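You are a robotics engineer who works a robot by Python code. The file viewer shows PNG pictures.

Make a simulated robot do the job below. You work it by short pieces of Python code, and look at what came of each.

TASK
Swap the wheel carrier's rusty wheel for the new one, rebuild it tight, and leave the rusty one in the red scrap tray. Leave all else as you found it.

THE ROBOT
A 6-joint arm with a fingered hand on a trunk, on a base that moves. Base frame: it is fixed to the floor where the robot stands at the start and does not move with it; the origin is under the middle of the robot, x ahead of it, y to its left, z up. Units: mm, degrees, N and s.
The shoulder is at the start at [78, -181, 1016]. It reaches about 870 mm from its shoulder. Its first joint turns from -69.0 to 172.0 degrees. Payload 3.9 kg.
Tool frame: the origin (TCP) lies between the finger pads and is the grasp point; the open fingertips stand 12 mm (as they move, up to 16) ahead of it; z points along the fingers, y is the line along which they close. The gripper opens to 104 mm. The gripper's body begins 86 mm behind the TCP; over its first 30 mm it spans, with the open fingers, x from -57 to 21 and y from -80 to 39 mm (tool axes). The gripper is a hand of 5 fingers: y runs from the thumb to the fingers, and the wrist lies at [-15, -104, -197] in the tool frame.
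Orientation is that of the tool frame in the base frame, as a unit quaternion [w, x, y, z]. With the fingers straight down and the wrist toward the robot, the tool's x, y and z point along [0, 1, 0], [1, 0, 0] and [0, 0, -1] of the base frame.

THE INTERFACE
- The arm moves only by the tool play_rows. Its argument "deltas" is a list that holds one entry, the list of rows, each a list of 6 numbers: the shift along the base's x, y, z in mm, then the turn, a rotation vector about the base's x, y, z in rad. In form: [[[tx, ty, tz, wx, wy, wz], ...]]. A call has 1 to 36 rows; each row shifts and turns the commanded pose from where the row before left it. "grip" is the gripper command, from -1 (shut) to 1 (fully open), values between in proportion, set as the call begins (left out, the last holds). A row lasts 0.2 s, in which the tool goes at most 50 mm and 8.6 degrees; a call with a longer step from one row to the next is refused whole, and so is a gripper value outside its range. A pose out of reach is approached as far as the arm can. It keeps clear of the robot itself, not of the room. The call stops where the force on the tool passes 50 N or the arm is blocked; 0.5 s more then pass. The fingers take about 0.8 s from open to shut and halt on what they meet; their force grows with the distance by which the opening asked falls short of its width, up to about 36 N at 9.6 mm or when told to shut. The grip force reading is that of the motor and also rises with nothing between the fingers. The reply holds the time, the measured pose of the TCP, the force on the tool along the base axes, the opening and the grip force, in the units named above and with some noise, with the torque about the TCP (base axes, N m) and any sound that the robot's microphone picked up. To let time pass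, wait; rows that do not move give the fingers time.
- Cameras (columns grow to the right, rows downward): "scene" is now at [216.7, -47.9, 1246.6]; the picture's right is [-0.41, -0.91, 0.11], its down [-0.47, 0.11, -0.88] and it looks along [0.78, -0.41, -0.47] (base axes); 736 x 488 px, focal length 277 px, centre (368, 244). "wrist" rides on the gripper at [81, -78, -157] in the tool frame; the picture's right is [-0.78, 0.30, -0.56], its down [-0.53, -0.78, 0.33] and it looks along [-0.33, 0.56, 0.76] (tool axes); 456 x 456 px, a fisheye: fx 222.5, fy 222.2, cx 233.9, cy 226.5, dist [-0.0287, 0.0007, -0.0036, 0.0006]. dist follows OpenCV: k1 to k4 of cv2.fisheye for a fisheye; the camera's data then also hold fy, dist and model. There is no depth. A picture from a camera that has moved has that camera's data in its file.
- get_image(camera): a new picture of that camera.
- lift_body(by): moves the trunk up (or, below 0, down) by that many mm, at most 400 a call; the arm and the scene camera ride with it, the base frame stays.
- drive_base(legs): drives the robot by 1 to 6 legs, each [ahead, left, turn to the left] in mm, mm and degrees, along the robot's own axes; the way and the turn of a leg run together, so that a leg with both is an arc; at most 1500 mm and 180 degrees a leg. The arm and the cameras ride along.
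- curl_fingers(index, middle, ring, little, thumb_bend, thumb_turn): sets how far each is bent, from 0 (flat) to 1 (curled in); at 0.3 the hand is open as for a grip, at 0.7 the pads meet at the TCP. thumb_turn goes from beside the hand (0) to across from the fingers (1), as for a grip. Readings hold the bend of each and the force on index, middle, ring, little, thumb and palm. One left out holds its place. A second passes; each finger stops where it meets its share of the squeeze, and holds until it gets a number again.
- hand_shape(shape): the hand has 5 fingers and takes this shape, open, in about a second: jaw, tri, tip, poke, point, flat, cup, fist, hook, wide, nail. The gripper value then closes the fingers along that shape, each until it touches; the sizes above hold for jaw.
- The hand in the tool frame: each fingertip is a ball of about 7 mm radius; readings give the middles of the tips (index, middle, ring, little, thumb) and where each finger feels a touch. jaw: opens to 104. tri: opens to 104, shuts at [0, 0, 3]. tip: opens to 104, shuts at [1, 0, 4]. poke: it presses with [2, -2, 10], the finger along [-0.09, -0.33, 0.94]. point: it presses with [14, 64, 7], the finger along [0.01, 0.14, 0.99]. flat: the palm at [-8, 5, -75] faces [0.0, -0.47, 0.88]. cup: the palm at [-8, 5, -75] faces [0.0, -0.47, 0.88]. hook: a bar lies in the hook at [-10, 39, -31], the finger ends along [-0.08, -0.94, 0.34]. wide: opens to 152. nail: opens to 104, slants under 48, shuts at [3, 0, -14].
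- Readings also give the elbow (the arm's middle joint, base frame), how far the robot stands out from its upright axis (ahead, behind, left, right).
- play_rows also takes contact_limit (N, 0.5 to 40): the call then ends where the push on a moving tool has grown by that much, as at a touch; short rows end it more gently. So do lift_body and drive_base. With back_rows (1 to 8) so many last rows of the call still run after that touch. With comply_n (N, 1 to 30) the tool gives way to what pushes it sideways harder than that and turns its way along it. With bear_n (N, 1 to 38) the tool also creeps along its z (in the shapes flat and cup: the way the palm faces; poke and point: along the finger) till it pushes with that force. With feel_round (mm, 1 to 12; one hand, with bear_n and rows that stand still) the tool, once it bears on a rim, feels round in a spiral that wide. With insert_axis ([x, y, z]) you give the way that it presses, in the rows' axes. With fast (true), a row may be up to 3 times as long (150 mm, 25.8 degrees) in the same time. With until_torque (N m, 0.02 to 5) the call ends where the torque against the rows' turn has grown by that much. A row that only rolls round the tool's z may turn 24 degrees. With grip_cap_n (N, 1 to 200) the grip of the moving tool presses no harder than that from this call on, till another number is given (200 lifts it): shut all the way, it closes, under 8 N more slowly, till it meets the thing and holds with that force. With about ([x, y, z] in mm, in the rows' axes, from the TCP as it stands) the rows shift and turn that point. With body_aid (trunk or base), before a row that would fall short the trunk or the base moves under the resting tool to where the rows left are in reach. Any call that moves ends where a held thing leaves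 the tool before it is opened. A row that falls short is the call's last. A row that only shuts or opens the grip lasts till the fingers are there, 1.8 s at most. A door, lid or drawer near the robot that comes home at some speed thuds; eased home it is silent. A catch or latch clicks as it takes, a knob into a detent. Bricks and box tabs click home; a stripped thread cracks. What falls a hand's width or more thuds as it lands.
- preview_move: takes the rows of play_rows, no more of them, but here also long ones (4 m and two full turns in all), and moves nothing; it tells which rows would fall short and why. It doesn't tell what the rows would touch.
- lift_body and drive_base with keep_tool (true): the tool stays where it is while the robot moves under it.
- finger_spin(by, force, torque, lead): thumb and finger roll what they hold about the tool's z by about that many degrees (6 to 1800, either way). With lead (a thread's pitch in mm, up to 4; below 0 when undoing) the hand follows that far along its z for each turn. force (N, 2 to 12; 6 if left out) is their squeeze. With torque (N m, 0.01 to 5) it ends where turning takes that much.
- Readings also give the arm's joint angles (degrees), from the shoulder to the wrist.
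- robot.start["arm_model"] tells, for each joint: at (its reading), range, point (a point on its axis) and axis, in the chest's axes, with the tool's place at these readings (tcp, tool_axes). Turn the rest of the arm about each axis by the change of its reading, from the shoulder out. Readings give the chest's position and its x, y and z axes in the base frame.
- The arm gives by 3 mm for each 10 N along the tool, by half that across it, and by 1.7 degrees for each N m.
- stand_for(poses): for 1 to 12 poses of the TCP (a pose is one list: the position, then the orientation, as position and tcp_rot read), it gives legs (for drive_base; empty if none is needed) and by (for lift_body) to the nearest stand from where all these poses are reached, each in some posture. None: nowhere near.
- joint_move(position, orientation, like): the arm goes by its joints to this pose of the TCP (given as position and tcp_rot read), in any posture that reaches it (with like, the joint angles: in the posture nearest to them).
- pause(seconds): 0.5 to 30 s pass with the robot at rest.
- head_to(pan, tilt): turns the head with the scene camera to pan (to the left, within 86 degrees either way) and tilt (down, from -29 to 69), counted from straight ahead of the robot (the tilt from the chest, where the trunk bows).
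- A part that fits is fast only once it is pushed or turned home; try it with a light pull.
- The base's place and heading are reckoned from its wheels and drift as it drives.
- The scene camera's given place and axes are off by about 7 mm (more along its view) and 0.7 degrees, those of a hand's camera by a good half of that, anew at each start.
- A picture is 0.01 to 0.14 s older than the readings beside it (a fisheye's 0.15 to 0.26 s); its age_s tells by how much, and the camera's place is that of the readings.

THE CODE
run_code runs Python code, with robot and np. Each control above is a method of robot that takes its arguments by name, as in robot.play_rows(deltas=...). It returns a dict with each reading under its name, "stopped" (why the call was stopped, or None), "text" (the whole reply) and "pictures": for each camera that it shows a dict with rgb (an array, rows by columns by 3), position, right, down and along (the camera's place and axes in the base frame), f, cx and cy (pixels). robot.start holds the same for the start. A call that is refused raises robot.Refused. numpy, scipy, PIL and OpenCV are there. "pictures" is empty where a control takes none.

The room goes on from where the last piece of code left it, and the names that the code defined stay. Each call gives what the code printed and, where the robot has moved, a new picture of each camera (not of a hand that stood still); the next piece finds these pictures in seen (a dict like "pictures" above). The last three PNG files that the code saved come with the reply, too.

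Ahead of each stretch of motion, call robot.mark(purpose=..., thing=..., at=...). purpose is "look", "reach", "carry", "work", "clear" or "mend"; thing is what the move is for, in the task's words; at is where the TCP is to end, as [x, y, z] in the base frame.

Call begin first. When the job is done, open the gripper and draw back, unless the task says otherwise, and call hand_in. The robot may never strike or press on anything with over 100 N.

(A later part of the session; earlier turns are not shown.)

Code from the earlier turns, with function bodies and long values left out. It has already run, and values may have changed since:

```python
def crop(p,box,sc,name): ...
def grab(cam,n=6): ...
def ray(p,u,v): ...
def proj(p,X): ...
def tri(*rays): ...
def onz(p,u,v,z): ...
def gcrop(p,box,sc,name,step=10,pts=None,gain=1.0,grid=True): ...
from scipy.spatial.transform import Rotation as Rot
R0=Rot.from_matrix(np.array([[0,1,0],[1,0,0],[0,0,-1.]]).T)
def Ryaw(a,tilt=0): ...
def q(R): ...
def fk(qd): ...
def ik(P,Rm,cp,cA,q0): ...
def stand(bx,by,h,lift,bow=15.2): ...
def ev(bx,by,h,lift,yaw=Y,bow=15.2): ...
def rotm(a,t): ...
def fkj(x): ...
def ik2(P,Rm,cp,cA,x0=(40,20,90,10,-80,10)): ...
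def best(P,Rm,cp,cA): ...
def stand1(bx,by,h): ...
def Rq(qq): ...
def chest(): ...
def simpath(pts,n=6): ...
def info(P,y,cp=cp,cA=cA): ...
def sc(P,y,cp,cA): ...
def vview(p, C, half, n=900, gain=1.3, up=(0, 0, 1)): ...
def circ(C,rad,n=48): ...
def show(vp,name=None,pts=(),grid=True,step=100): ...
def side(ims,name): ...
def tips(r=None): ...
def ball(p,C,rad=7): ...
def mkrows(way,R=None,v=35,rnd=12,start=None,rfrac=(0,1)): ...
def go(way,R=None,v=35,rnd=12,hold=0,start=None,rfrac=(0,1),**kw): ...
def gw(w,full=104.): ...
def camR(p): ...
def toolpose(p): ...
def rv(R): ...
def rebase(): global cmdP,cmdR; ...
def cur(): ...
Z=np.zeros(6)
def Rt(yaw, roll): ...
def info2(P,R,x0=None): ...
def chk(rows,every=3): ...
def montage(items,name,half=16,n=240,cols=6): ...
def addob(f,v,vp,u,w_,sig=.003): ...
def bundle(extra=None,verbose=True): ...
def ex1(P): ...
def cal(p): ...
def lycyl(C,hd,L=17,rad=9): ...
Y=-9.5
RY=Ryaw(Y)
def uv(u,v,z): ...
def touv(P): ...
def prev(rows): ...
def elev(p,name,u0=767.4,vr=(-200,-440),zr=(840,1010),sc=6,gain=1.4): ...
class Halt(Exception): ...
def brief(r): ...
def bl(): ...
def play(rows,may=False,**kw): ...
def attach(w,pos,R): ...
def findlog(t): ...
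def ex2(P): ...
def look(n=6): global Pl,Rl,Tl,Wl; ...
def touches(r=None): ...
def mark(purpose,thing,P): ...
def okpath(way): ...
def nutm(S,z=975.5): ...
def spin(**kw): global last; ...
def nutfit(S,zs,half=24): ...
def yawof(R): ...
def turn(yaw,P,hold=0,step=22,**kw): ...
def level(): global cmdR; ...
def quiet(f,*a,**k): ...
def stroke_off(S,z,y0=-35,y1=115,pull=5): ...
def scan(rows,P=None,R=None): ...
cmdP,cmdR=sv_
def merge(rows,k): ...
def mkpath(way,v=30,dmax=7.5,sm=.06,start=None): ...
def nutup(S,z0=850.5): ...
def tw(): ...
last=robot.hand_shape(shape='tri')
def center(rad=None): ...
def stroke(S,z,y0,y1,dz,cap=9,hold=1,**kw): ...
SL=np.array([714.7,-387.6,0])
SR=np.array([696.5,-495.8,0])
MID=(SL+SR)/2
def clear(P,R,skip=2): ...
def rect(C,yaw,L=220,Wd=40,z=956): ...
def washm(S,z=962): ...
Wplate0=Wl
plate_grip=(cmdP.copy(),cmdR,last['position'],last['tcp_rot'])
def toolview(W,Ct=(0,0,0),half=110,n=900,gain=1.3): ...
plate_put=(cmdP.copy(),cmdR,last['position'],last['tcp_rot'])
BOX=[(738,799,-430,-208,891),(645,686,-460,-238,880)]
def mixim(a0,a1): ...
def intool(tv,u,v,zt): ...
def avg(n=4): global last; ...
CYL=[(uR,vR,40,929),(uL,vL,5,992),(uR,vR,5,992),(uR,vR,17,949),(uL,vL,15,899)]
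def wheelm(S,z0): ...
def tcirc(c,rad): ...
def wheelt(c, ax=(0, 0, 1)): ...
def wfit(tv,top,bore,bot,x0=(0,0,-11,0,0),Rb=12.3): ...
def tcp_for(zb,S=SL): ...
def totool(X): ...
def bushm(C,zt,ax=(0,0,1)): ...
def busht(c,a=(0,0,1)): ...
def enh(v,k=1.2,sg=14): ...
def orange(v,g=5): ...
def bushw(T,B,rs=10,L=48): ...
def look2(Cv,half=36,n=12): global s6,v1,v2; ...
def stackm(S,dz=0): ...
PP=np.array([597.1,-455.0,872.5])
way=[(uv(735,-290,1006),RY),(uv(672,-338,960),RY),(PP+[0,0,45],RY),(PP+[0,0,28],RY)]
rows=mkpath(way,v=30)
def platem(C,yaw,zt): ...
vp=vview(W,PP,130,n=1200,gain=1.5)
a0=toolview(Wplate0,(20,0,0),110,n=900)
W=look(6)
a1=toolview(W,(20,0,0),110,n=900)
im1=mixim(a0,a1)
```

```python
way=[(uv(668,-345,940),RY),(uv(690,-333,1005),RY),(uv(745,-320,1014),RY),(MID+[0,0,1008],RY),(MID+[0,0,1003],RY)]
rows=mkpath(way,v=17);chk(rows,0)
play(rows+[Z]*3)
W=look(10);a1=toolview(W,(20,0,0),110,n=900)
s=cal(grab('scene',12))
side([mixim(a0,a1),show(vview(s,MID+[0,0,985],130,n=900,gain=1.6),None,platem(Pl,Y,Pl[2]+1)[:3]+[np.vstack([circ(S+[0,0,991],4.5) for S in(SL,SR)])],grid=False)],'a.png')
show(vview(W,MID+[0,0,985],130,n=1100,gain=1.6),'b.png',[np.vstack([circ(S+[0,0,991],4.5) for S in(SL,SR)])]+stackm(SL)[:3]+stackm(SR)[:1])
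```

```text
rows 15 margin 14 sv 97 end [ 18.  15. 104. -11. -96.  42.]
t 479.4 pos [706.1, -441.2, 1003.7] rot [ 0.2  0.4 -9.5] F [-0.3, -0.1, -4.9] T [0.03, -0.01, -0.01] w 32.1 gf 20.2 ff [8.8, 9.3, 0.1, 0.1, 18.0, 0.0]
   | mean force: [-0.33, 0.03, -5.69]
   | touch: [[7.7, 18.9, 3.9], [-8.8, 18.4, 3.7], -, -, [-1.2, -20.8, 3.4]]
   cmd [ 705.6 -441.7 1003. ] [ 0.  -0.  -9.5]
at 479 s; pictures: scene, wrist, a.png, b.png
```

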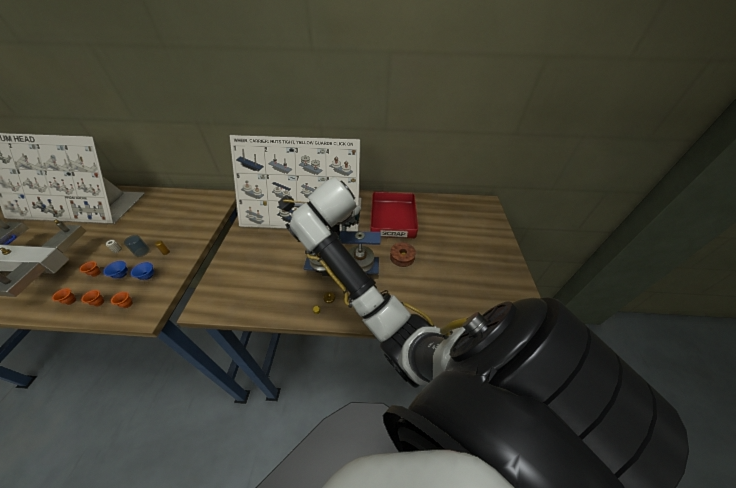

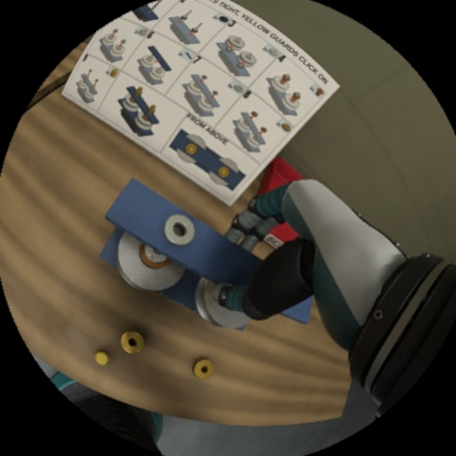

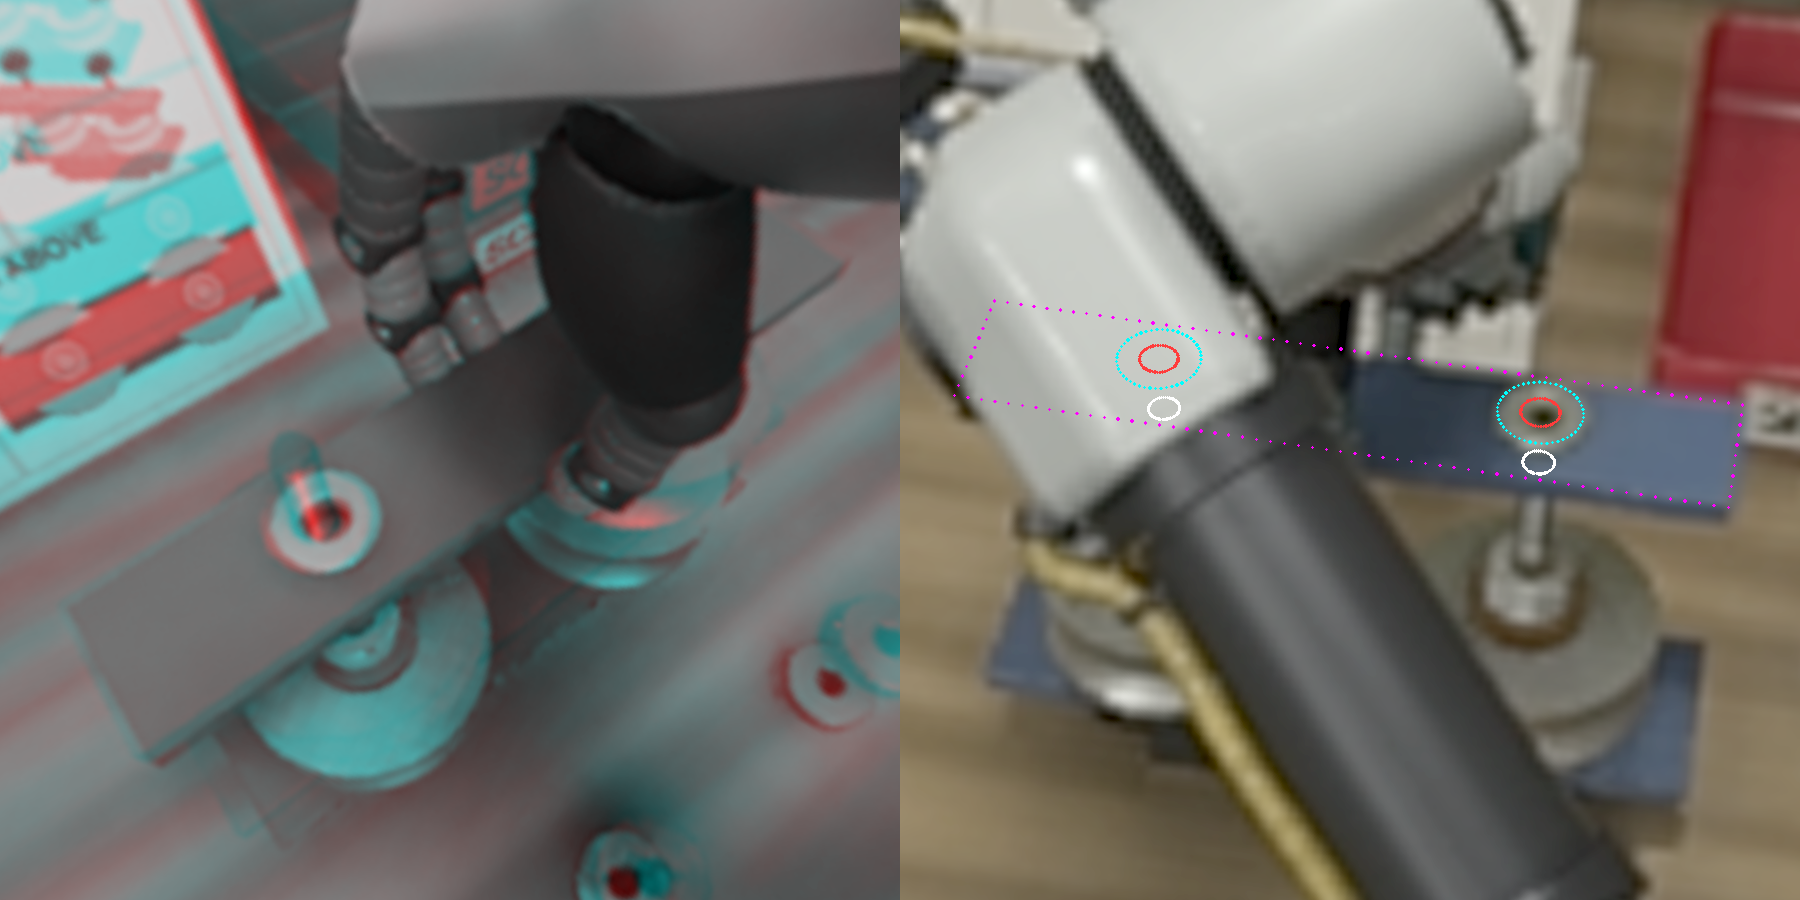

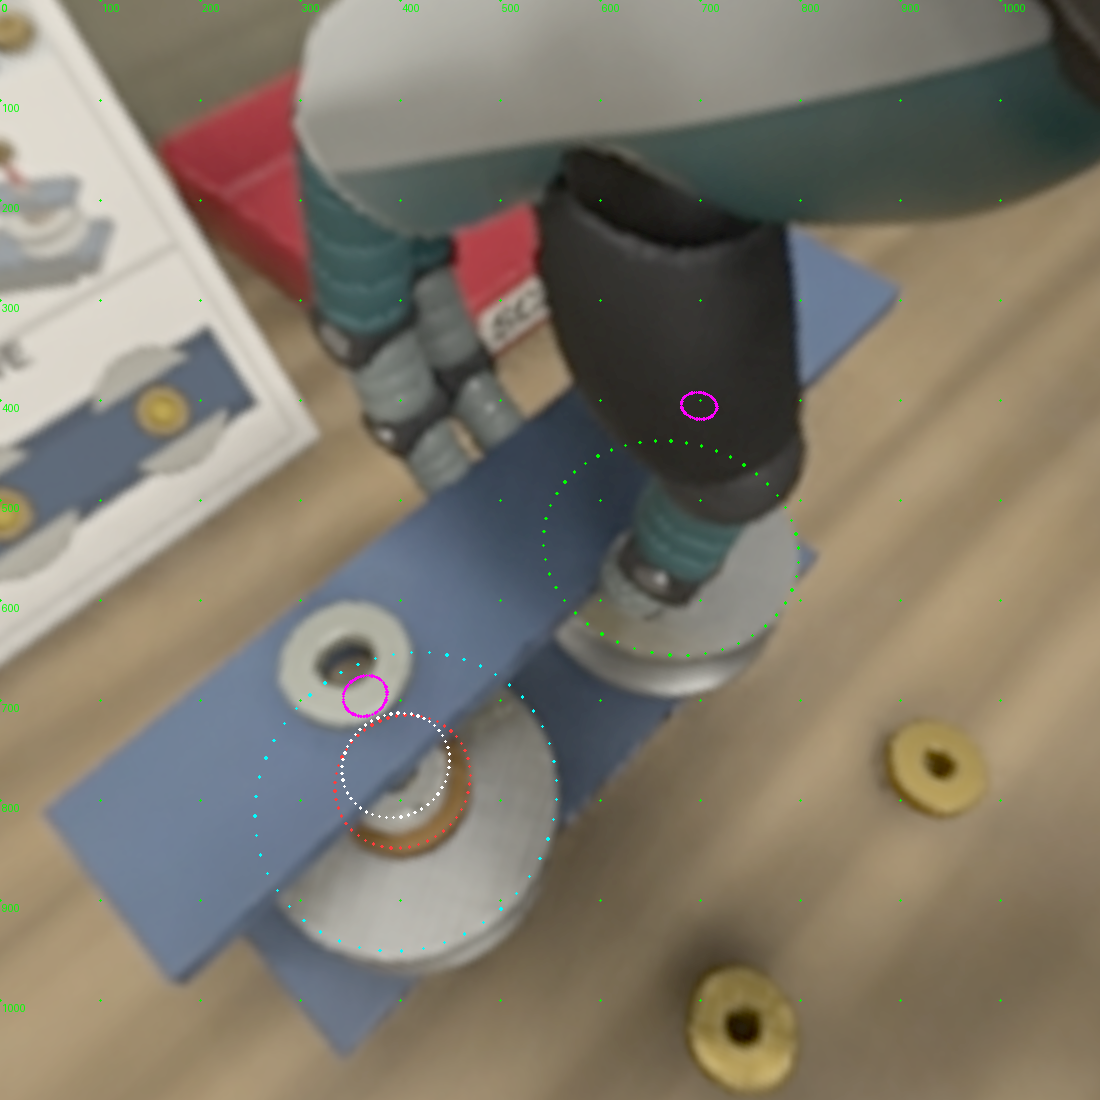

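```python
Wp1=look(16);sp1=cal(grab('scene',20))
b0=toolview(Wplate0,(55,0,0),70,n=900);b1=toolview(Wp1,(55,0,0),70,n=900)
side([show(enh(b0,.6),step=50),show(enh(b1,.6),step=50)],'a.png')
c0=toolview(Wplate0,(-95,-10,0),40,n=500);c1=toolview(Wp1,(-95,-10,0),40,n=500)
side([show(enh(c0,.6),step=50),show(enh(c1,.6),step=50)],'b.png')
v2=vview(sp1,SR+[0,0,985],50,n=800,gain=1.7);v1=vview(Wp1,SL+[0,0,985],35,n=800,gain=1.7)
axis=lambda S:np.array([S+[0,0,z] for z in range(930,1012,2)])
side([show(enh(v1,.6),None,[axis(SL),circ(SL+[0,0,948],13.3),circ(SL+[0,0,1010],12),circ(SL+[0,0,928],17.5)],step=50),show(enh(v2,.6),None,[axis(SR),circ(SR+[0,0,948],13.3),circ(SR+[0,0,1010],12)],step=50)],'c.png')
print(Wplate0['pose'][0],Pl)
```

```text
[ 704.2 -444.1  955.3] [ 706.1 -441.2 1003.7]
at 479 s; pictures: a.png, b.png, c.png
```

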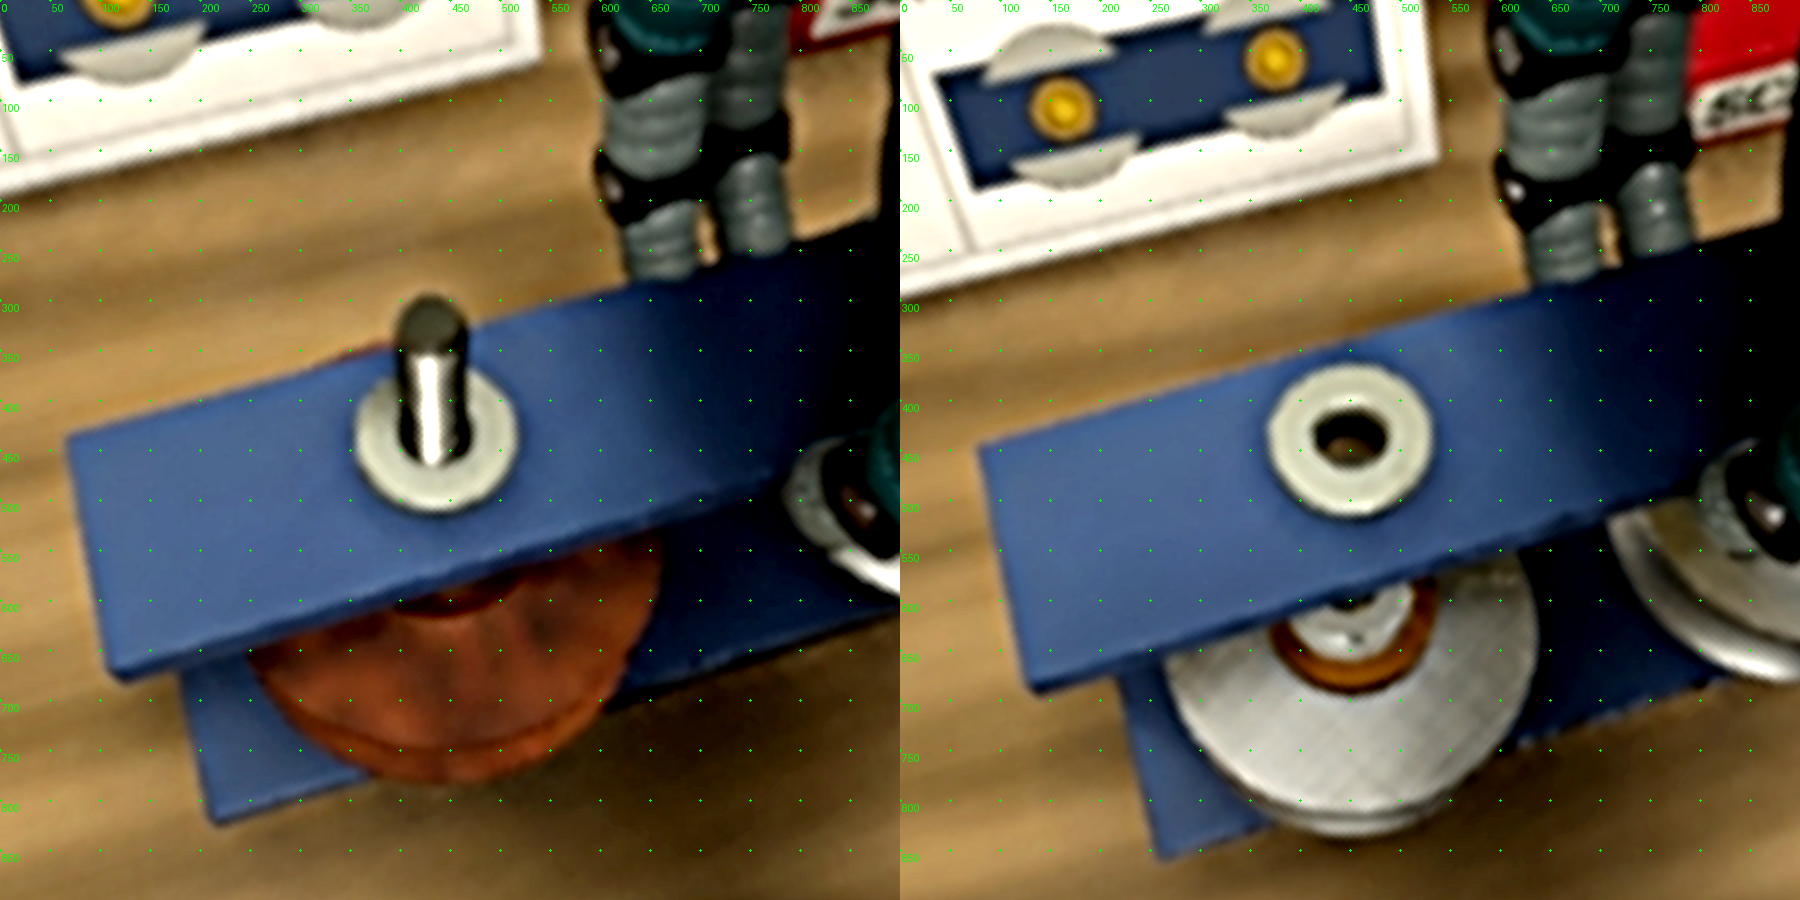

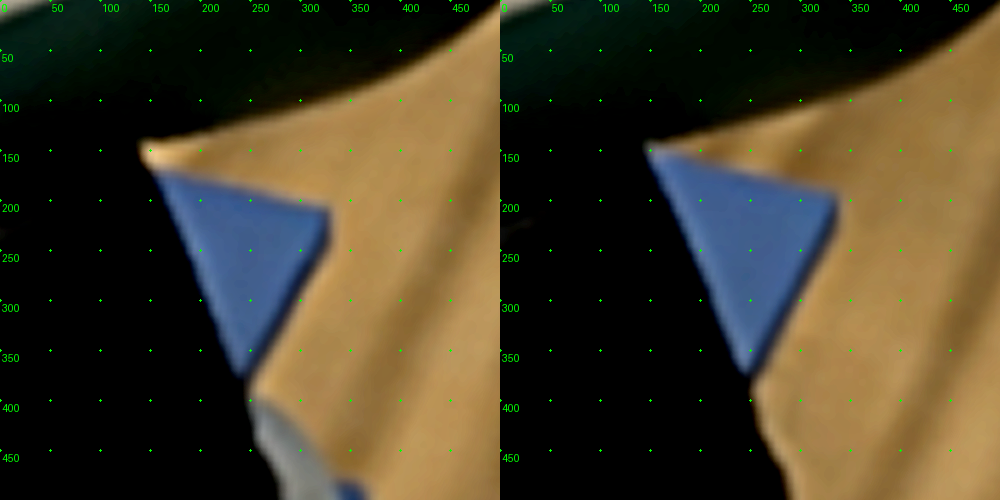

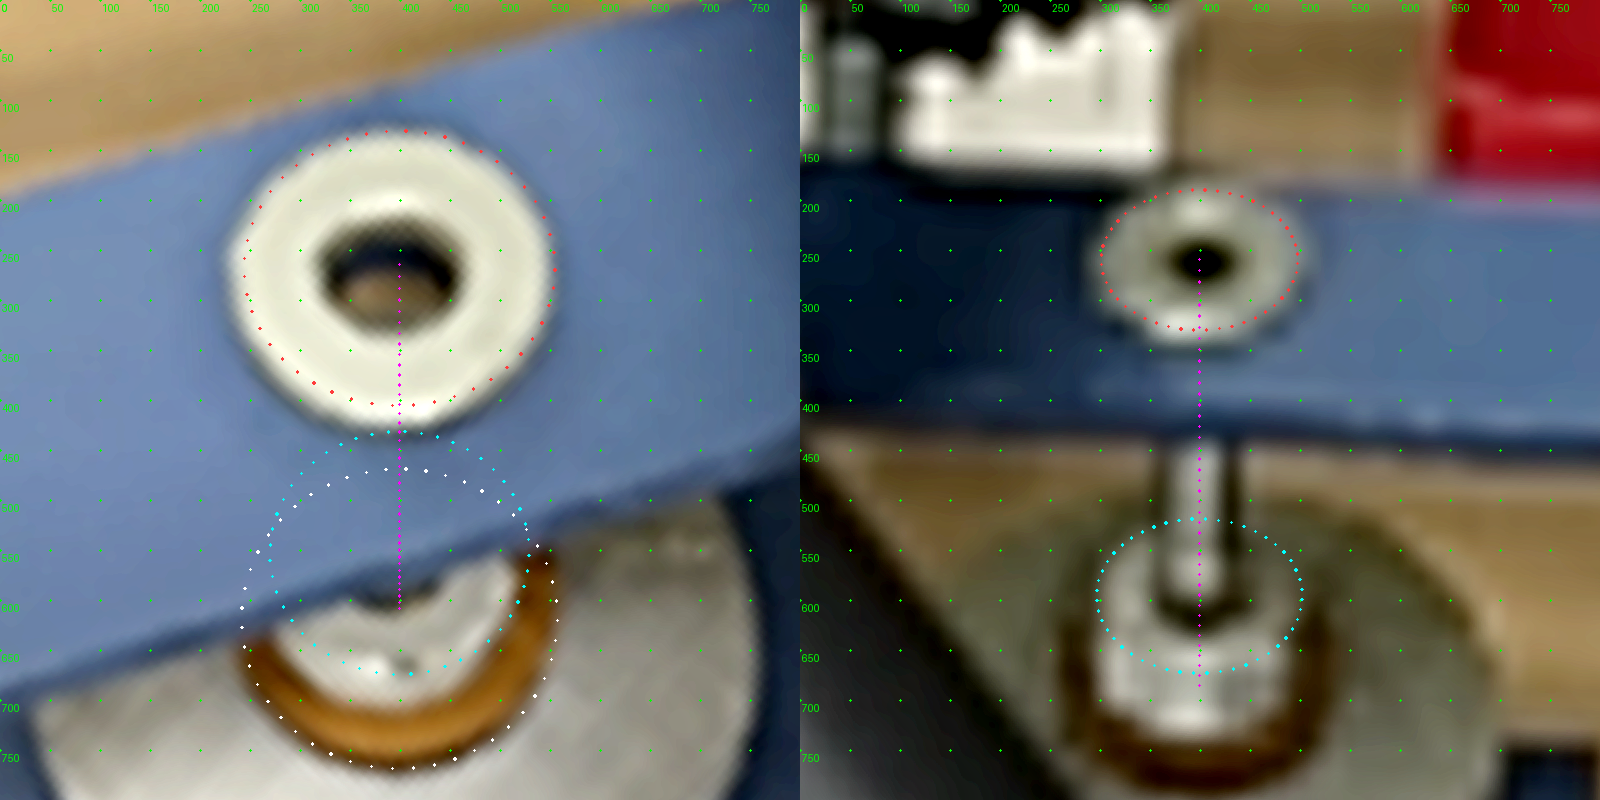

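```python
Rp=Rt(Y,-1.3)
p=cmdP+[-0.1,-0.3,0];p[2]=0
go([p+[0,0,1001.5]],Rp,v=2)
r=go([p+[0,0,984]],v=2.5,contact_limit=3,hold=2,may=True)
Wp2=look(10);sp2=cal(grab('scene',14))
v2=vview(sp2,SR+[0,0,985],50,n=800,gain=1.7);v1=vview(Wp2,SL+[0,0,985],35,n=800,gain=1.7)
side([show(enh(v1,.6),None,[axis(SL)],step=50),show(enh(v2,.6),None,[axis(SR)],step=50)],'c.png')
```

```text
t 480.2 pos [705.0, -442.4, 1001.9] rot [ 1.5  0.5 -9.4] F [-0.3, 0.5, -5.3] T [0.01, -0.01, -0.03] w 32.1 gf 20.2 ff [8.8, 9.3, 0.1, 0.0, 18.1, 0.1]
   | touch: [[8.3, 18.8, 4.1], [-9.6, 19.0, 4.7], -, -, [-0.9, -20.8, 3.3]]
   cmd [ 705.5 -442.  1001.5] [ 1.3  -0.11 -9.5 ]
t 483.1 pos [707.3, -442.6, 983.9] rot [ 1.5  0.5 -9.4] F [0.3, -0.6, -6.1] T [-0.02, -0.03, -0.03] w 32.4 gf 20.1 ff [9.5, 9.5, 0.1, 0.1, 18.8, 0.1]
   | mean force: [-0.01, -0.22, -5.34]
   | touch: [[7.9, 19.0, 3.4], [-9.2, 18.8, 4.5], -, -, [0.5, -20.4, 3.2]]
   cmd [ 705.5 -442.   984. ] [ 1.3  -0.11 -9.5 ]
at 483 s; pictures: scene, wrist, c.png
```

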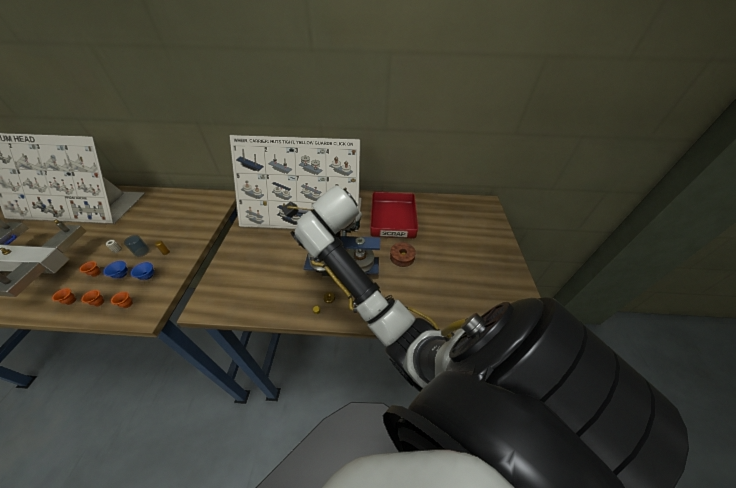

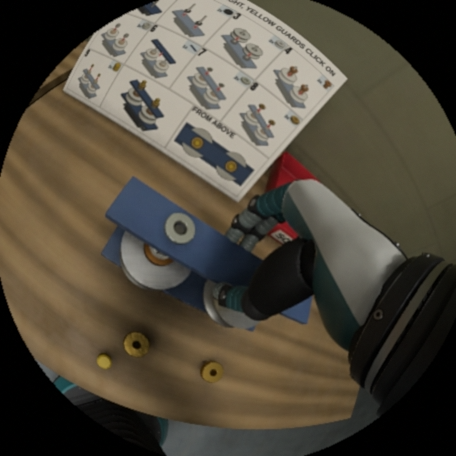

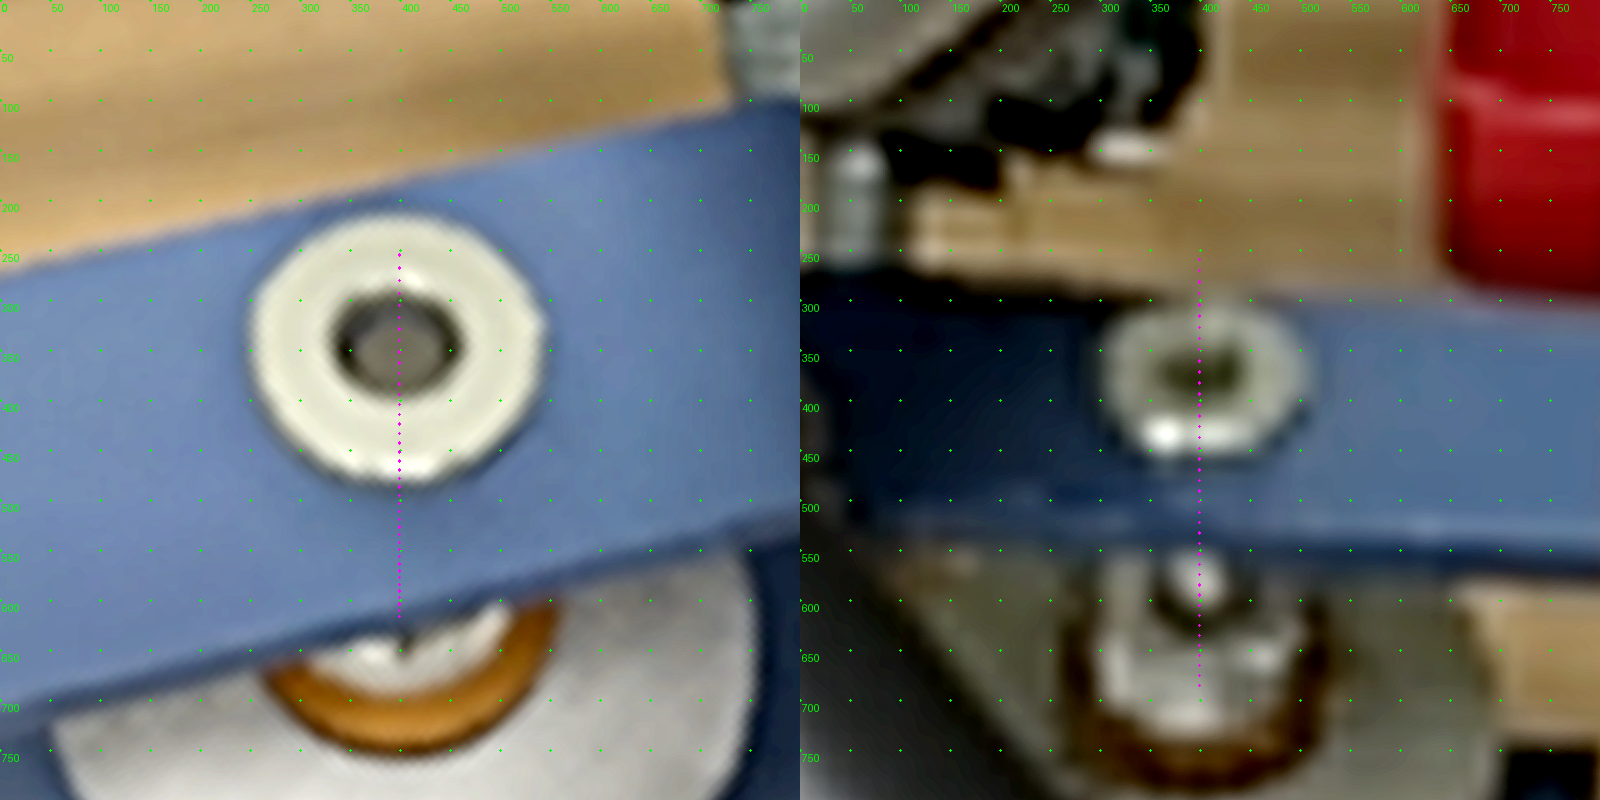

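```python
r=go([p+[0,0,953.5]],v=4,contact_limit=7,hold=2,may=True)
Wp3=look(10);sp3=cal(grab('scene',14))
a1=toolview(Wp3,(20,0,0),110,n=800);a0=toolview(Wplate0,(20,0,0),110,n=800)
v2=vview(sp3,SR+[0,0,965],60,n=800,gain=1.7)
side([mixim(a0,a1),show(enh(v2,.6),None,[axis(SR)],step=50)],'c.png')
```

```text
t 486.1 pos [706.6, -442.1, 954.2] rot [ 1.5  0.5 -9.5] F [0.0, -0.4, -4.7] T [0.02, -0.03, -0.04] w 32.6 gf 19.6 ff [10.0, 9.8, 0.0, 0.0, 18.8, 0.0]
   | mean force: [0.95, 0.61, -4.02]
   | touch: [[7.8, 18.8, 4.5], [-9.5, 19.0, 4.0], -, -, [0.2, -21.0, 2.7]]
   cmd [ 705.5 -442.   953.5] [ 1.3  -0.11 -9.5 ]
at 486 s; pictures: scene, wrist, c.png
```

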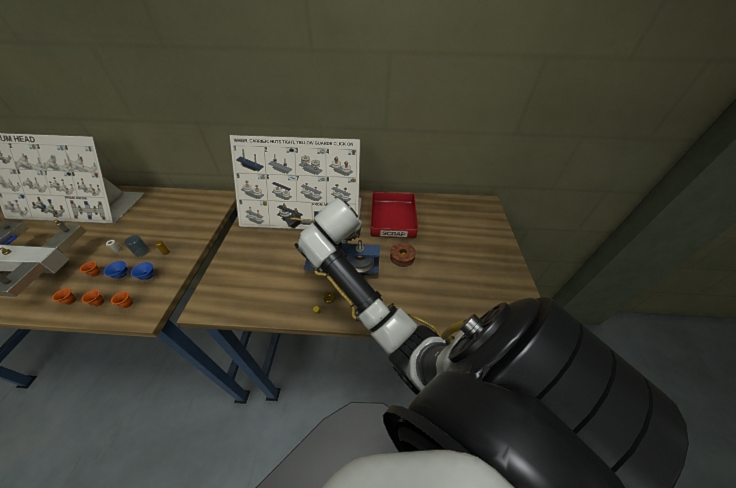

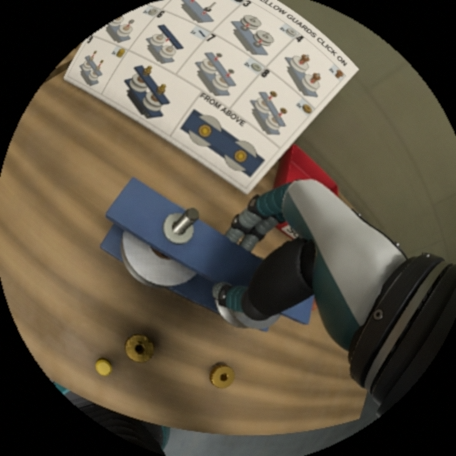

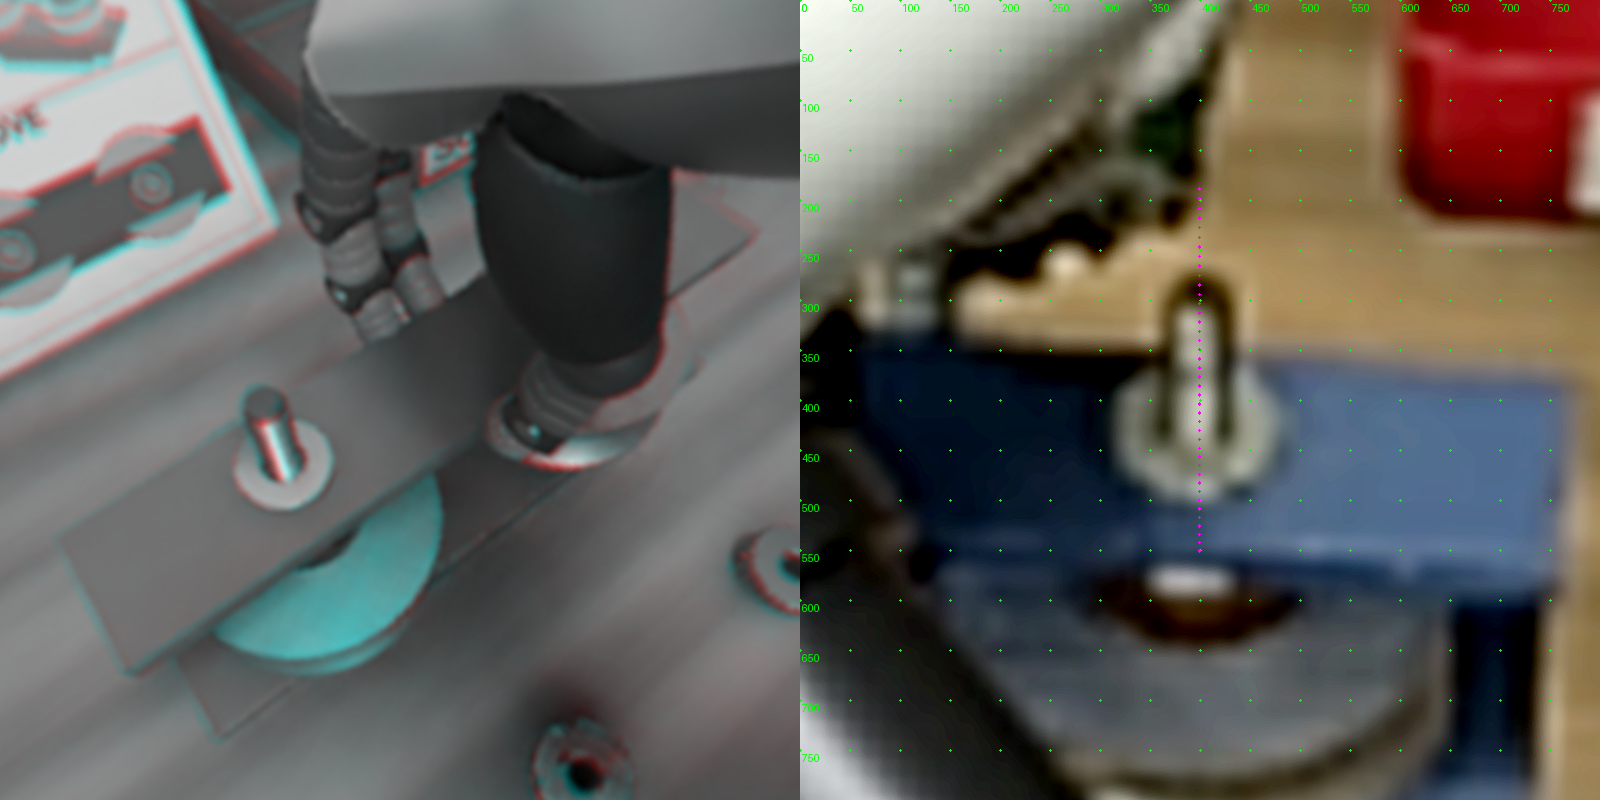

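```python
r=go([p+[0,0,951.3]],RY,v=2,hold=2,may=True)
W=look(8)
nL=uv(664.8,-293.4,864.5);nR=uv(665.2,-404.8,864.5)
ims=[show(enh(vview(W,n,30,n=600,gain=1.6),.5),None,[circ(n,16),circ(n,5),circ(n-[0,0,10],16)],step=50) for n in(nL,nR)]
gL=np.array([571,-364,867.]);ims.append(show(enh(vview(W,gL,30,n=600,gain=1.6),.5),None,[circ(gL,8.5),circ(gL-[0,0,16.5],8.5)],step=50))
side(ims,'a.png');print(nL,nR)
```

```text
t 487.0 pos [706.3, -441.9, 953.7] rot [ 0.2  0.3 -9.5] F [1.5, -0.4, 0.2] T [0.0, -0.05, -0.01] w 32.8 gf 20.1 ff [10.5, 10.1, 0.0, 0.1, 18.8, 0.0]
   | mean force: [1.8, -1.02, 0.76]
   | touch: [[7.9, 19.8, 4.4], [-9.1, 18.6, 3.9], -, -, [0.2, -21.0, 1.5]]
   cmd [ 705.5 -442.   951.3] [-0.   0.  -9.5]
[ 607.25770034 -399.09984387  864.5       ] [ 589.26591129 -509.03807892  864.5       ]
at 487 s; pictures: scene, wrist, a.png
```

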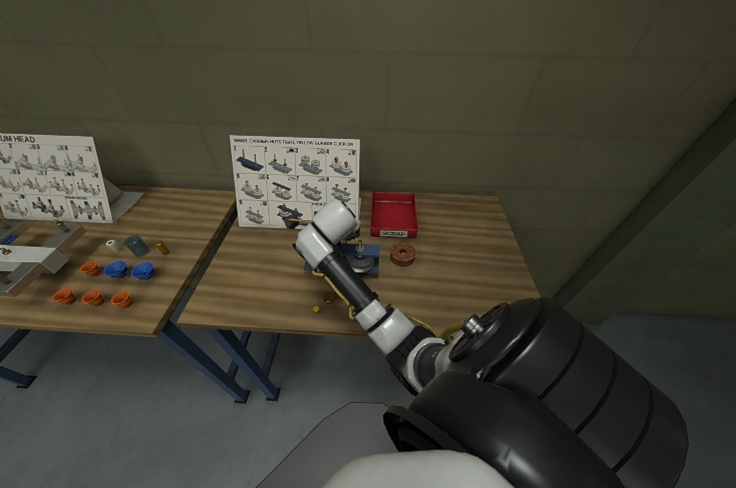

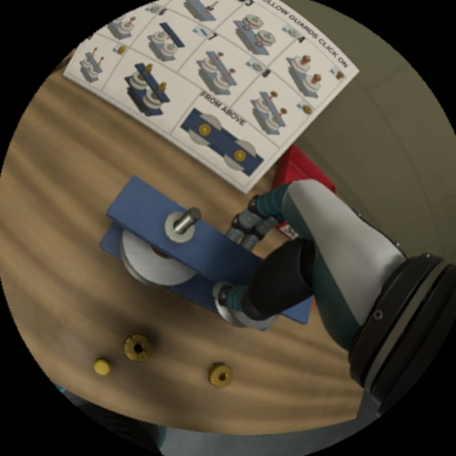

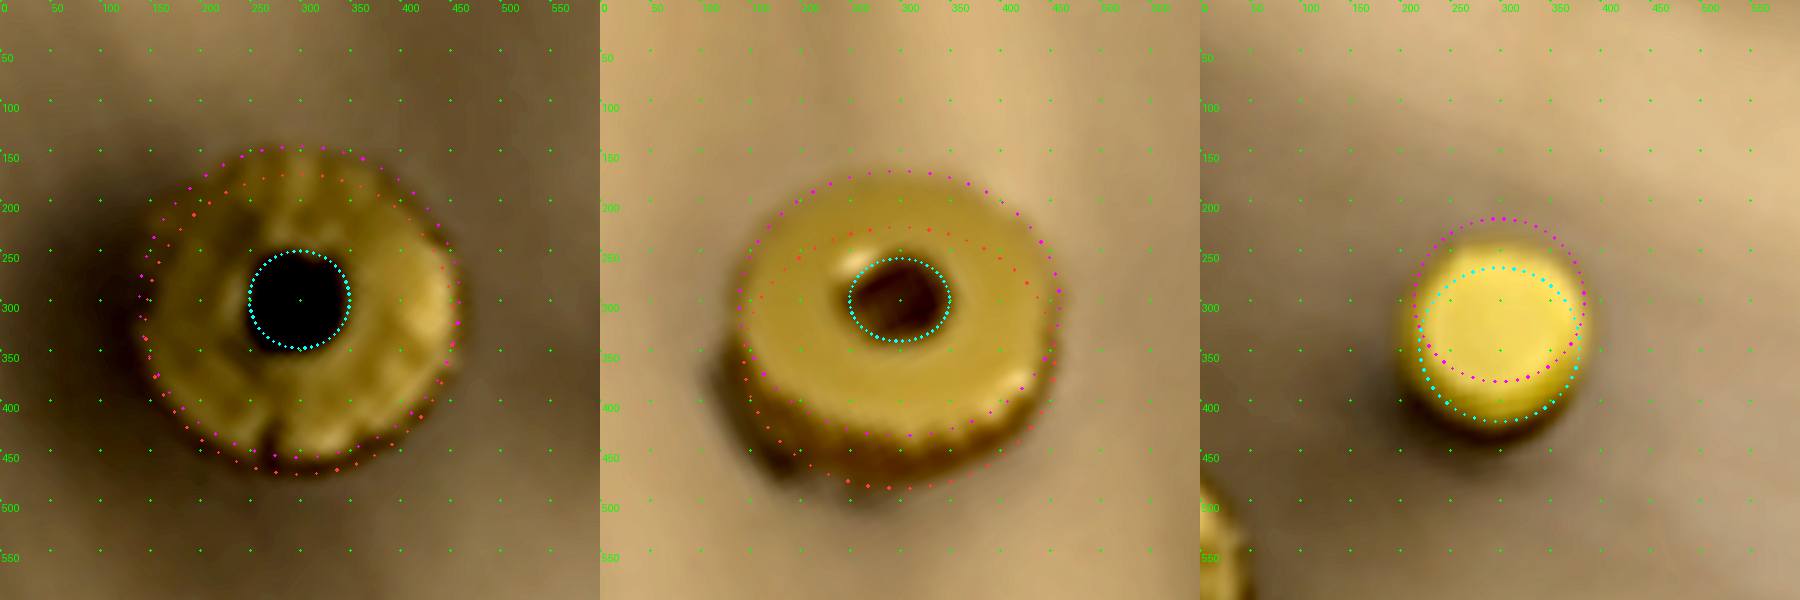

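```python
BOX[:]=[(738,799,-430,-208,891),(748,790,-430,-208,957)]
way=[(MID+[0,0,980],RY),(uv(725,-315,985),Ryaw(5)),(uv(672,-296,935),Ryaw(45)),(nL+[0,0,36],Ryaw(60)),(nL+[0,0,22],Ryaw(60))]
rows=mkpath(way,v=28);print(scan(rows[4:],*(lambda:(cmdP+np.sum([d[:3] for d in rows[:4]],0),Rot.from_rotvec(np.sum([d[3:] for d in rows[:4]],0))*cmdR))()));chk(rows,0);print(prev(rows)[:80])
mark('clear','top plate',MID+[0,0,980])
play([Z],grip=gw(52),may=True)
mark('reach','left nut',nL-[0,0,1])
play(rows+[Z]*3)
W=look(8)
v1=vview(W,nL,35,n=700,gain=1.6)
side([show(enh(v1,.5),None,[circ(nL,16),circ(nL,5),circ(nL-[0,0,10],16)],step=50),show(vview(W,MID+[0,0,950],130,n=700,gain=1.5),None,platem(MID,Y,956))],'a.png')
```

```text
[48.  3.]
rows 13 margin 23 sv 94 end [ -2.  22. 111.  32. -71. -14.]
every row is in reach
fingertips at the last pose, as now bent (base frame): [[6
t 489.4 pos [706.6, -442.5, 954.4] rot [ 0.2  0.5 -9.5] F [0.2, -0.1, -0.9] T [0.02, -0.04, 0.02] w 52.0 gf 0.2 ff [0.0, 0.0, 0.1, 0.0, 0.0, 0.0]
   | mean force: [0.0, -0.08, -0.52]
   cmd [ 705.5 -442.   951.3] [-0.   0.  -9.5]
t 493.4 pos [606.7, -397.7, 884.9] rot [ 0.2  0.4 59.9] F [-0.6, -0.4, 0.5] T [-0.03, 0.0, -0.01] w 52.0 gf 0.1 ff [0.1, 0.1, 0.0, 0.0, 0.1, 0.0]
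   | mean force: [0.05, 0.36, -0.46]
   cmd [ 607.3 -399.1  886.5] [ 0. -0. 60.]
at 493 s; pictures: scene, wrist, a.png
```

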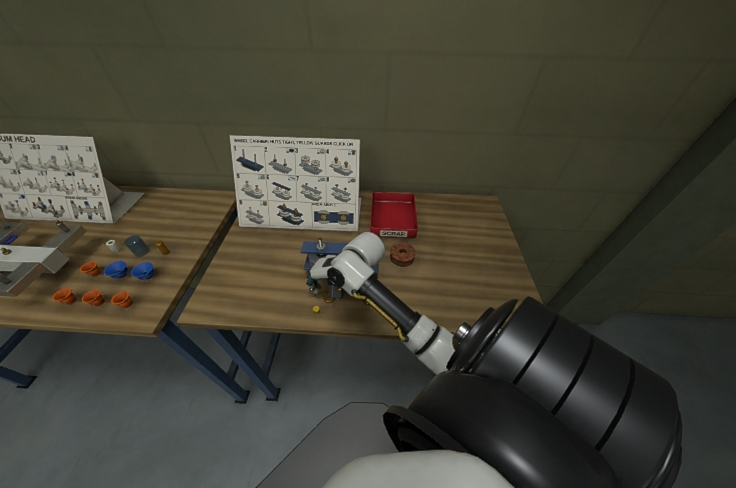

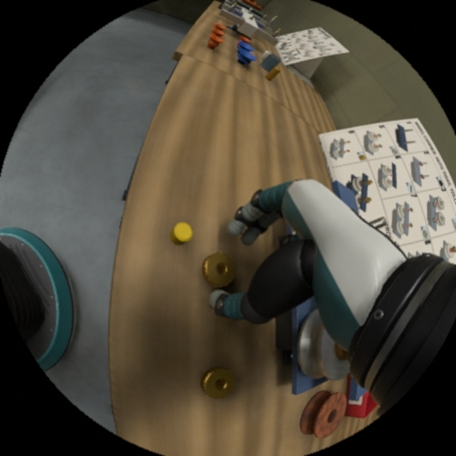

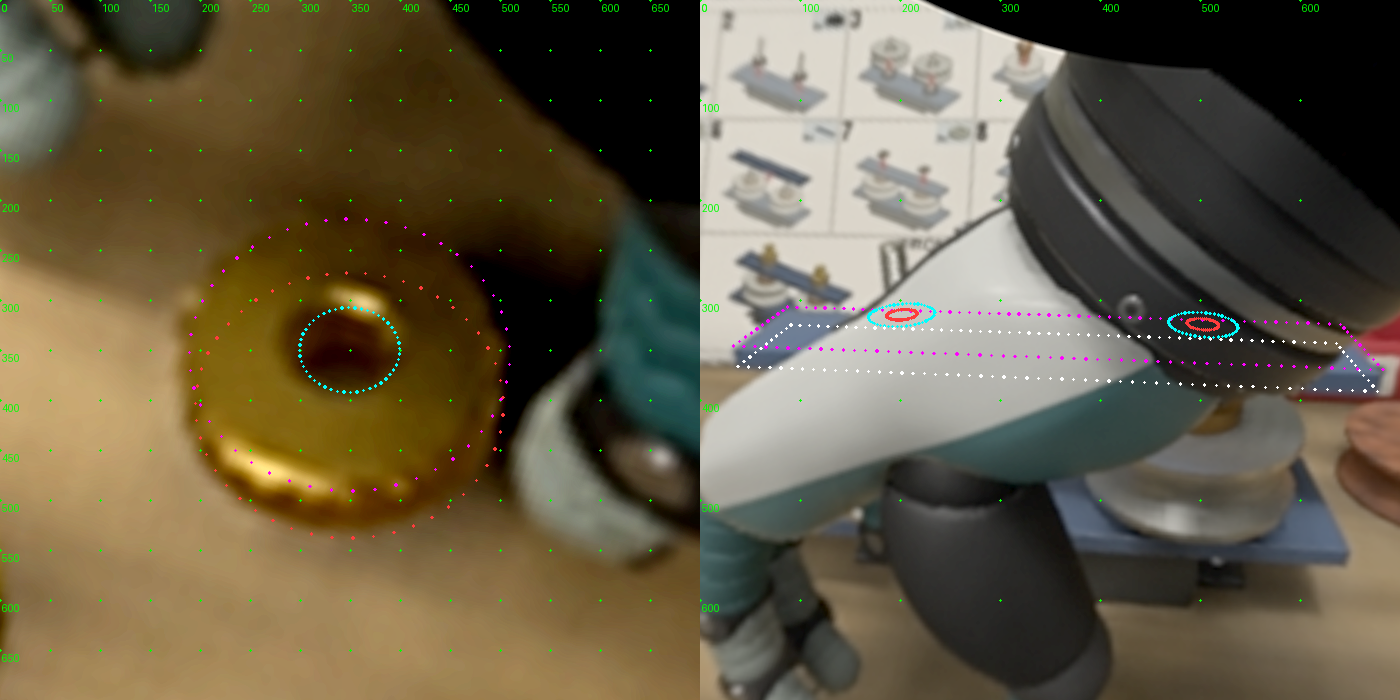

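```python
c=onz(v1,340,343,864.5);print(c, c-Pl+cmdP)
q=(c+(c-Pl+cmdP))/2;q[2]=863.8
go([q],v=10,hold=1,may=True)
play([Z,Z],grip=-1,grip_cap_n=10,may=True);print(center())
mark('carry','left nut',SL+[0,0,981])
go([cmdP+[0,0,20]],v=8,hold=2)
W=look(8);tv=toolview(W,(0,0,3),32,n=700,gain=1.7)
def nutt(c,a=(0,0,1)):
    a=np.array(a,float);a/=np.linalg.norm(a);Rr=Rot.align_vectors([a],[[0,0,1]])[0]
    return [R0.apply(np.array(c,float)+Rr.apply(circ([0,0,h],rad))) for h,rad in((0,16),(0,5),(10,16))]
side([show(enh(tv,.5),None,nutt((0,-1,-1)),step=50)],'a.png');print(center())
```

```text
[ 607.77694862 -397.99266621  864.5       ] [ 608.33464897 -399.39251007  866.1       ]
t 494.5 pos [609.2, -397.8, 863.9] rot [ 0.2  0.5 60. ] F [-0.2, 0.6, 0.0] T [0.02, 0.02, 0.0] w 52.0 gf 0.1 ff [0.0, 0.0, 0.0, 0.0, 0.0, 0.1]
   cmd [ 608.1 -398.7  863.8] [ 0. -0. 60.]
t 496.4 pos [609.1, -398.2, 864.2] rot [ 0.2  0.5 59.9] F [0.2, -0.6, 0.2] T [0.02, 0.0, 0.02] w 25.2 gf 7.2 ff [1.0, 3.8, 0.1, 0.1, 4.7, 0.1]
   | mean force: [0.09, 0.09, 0.22]
   | touch: [[5.8, 13.2, 3.3], [-7.0, 11.9, 3.3], -, -, [0.2, -17.5, 2.3]]
   cmd [ 608.1 -398.7  863.8] [ 0. -0. 60.]
(array([ 0.9, -1.8]), 15.8, array([ 607.5, -399.3,  861.2]))
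t 497.7 pos [608.3, -398.9, 883.7] rot [ 0.2  0.5 59.9] F [-0.1, -0.2, -0.5] T [0.01, -0.03, -0.04] w 23.4 gf 10.0 ff [2.9, 6.0, 0.0, 0.1, 8.8, 0.0]
   | mean force: [-0.1, -0.13, -0.57]
   | touch: [[5.3, 14.1, 3.8], [-6.4, 13.0, 4.1], -, -, [0.4, -15.3, 3.0]]
   cmd [ 608.1 -398.7  883.8] [ 0. -0. 60.]
(array([ 0.7, -0.2]), 15.1, array([ 607.5, -398.7,  880.1]))
at 498 s; pictures: scene, wrist, a.png
```

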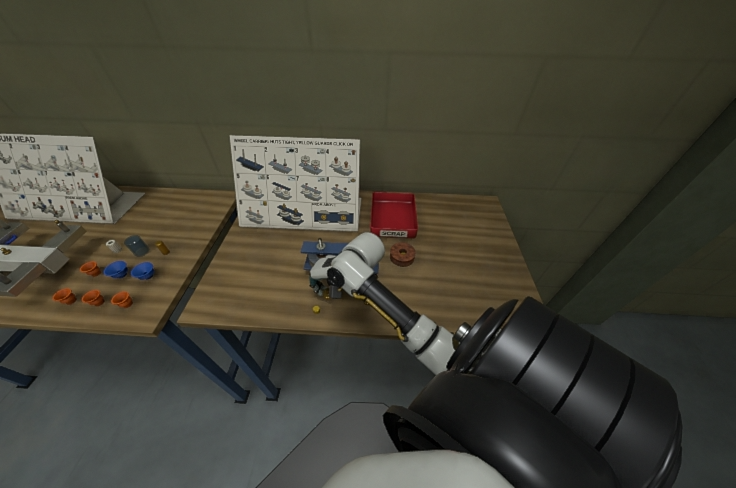

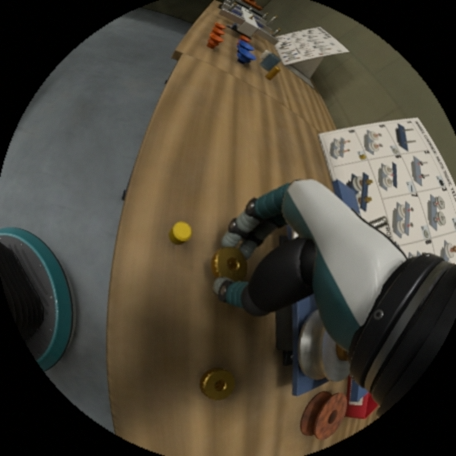

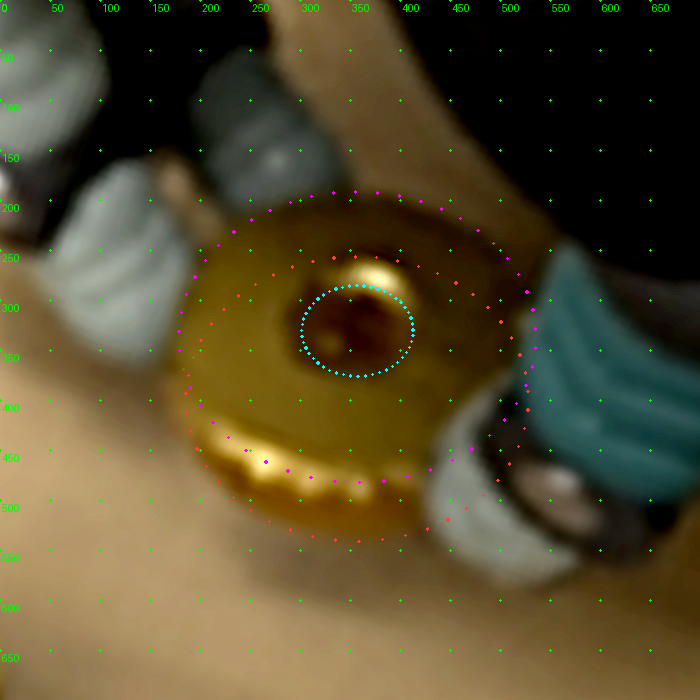

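```python
Rn=Ryaw(115);cn=np.array([0.6,-0.4,0])
tgt=lambda S,z,R:S+[0,0,z]-R.apply(cn)
way=[(uv(668,-291,945),Ryaw(68)),(uv(700,-280,1005),Ryaw(88)),(uv(750,-267,1020),Ryaw(108)),(tgt(SL,1016,Rn),Rn),(tgt(SL,1009,Rn),Rn)]
rows=mkpath(way,v=28);print(scan(rows));chk(rows,0)
play(rows+[Z]*3)
look2(SL+[0,0,995],34)
Cn=Pl+Rl.apply(cn+[0,0,-1])
mm=[circ(Cn,16),circ(Cn,5),axis(SL),circ(SL+[0,0,962],12)]
side([show(enh(v1,.5),None,mm,step=50),show(enh(v2,.6),None,mm,step=50)],'a.png');print(center())
```

```text
[52.  4.]
rows 11 margin 7 sv 81 end [  41.   28.   72.   62. -108.  -71.]
t 500.8 pos [716.5, -386.7, 1007.6] rot [ -0.2   0.8 115.1] F [0.8, -0.3, 0.0] T [0.05, -0.01, 0.03] w 22.8 gf 10.3 ff [2.8, 6.3, 0.1, 0.1, 8.8, 0.1]
   | mean force: [0.28, 0.14, -0.97]
   | touch: [[4.8, 13.0, 3.9], [-7.0, 12.4, 4.5], -, -, [0.1, -17.2, 3.3]]
   cmd [ 715.1 -387.  1009. ] [ -0.  -0. 115.]
(array([-0.4, -1.7]), 15.5, array([ 717.5, -388.1, 1003.7]))
at 501 s; pictures: scene, wrist, a.png
```

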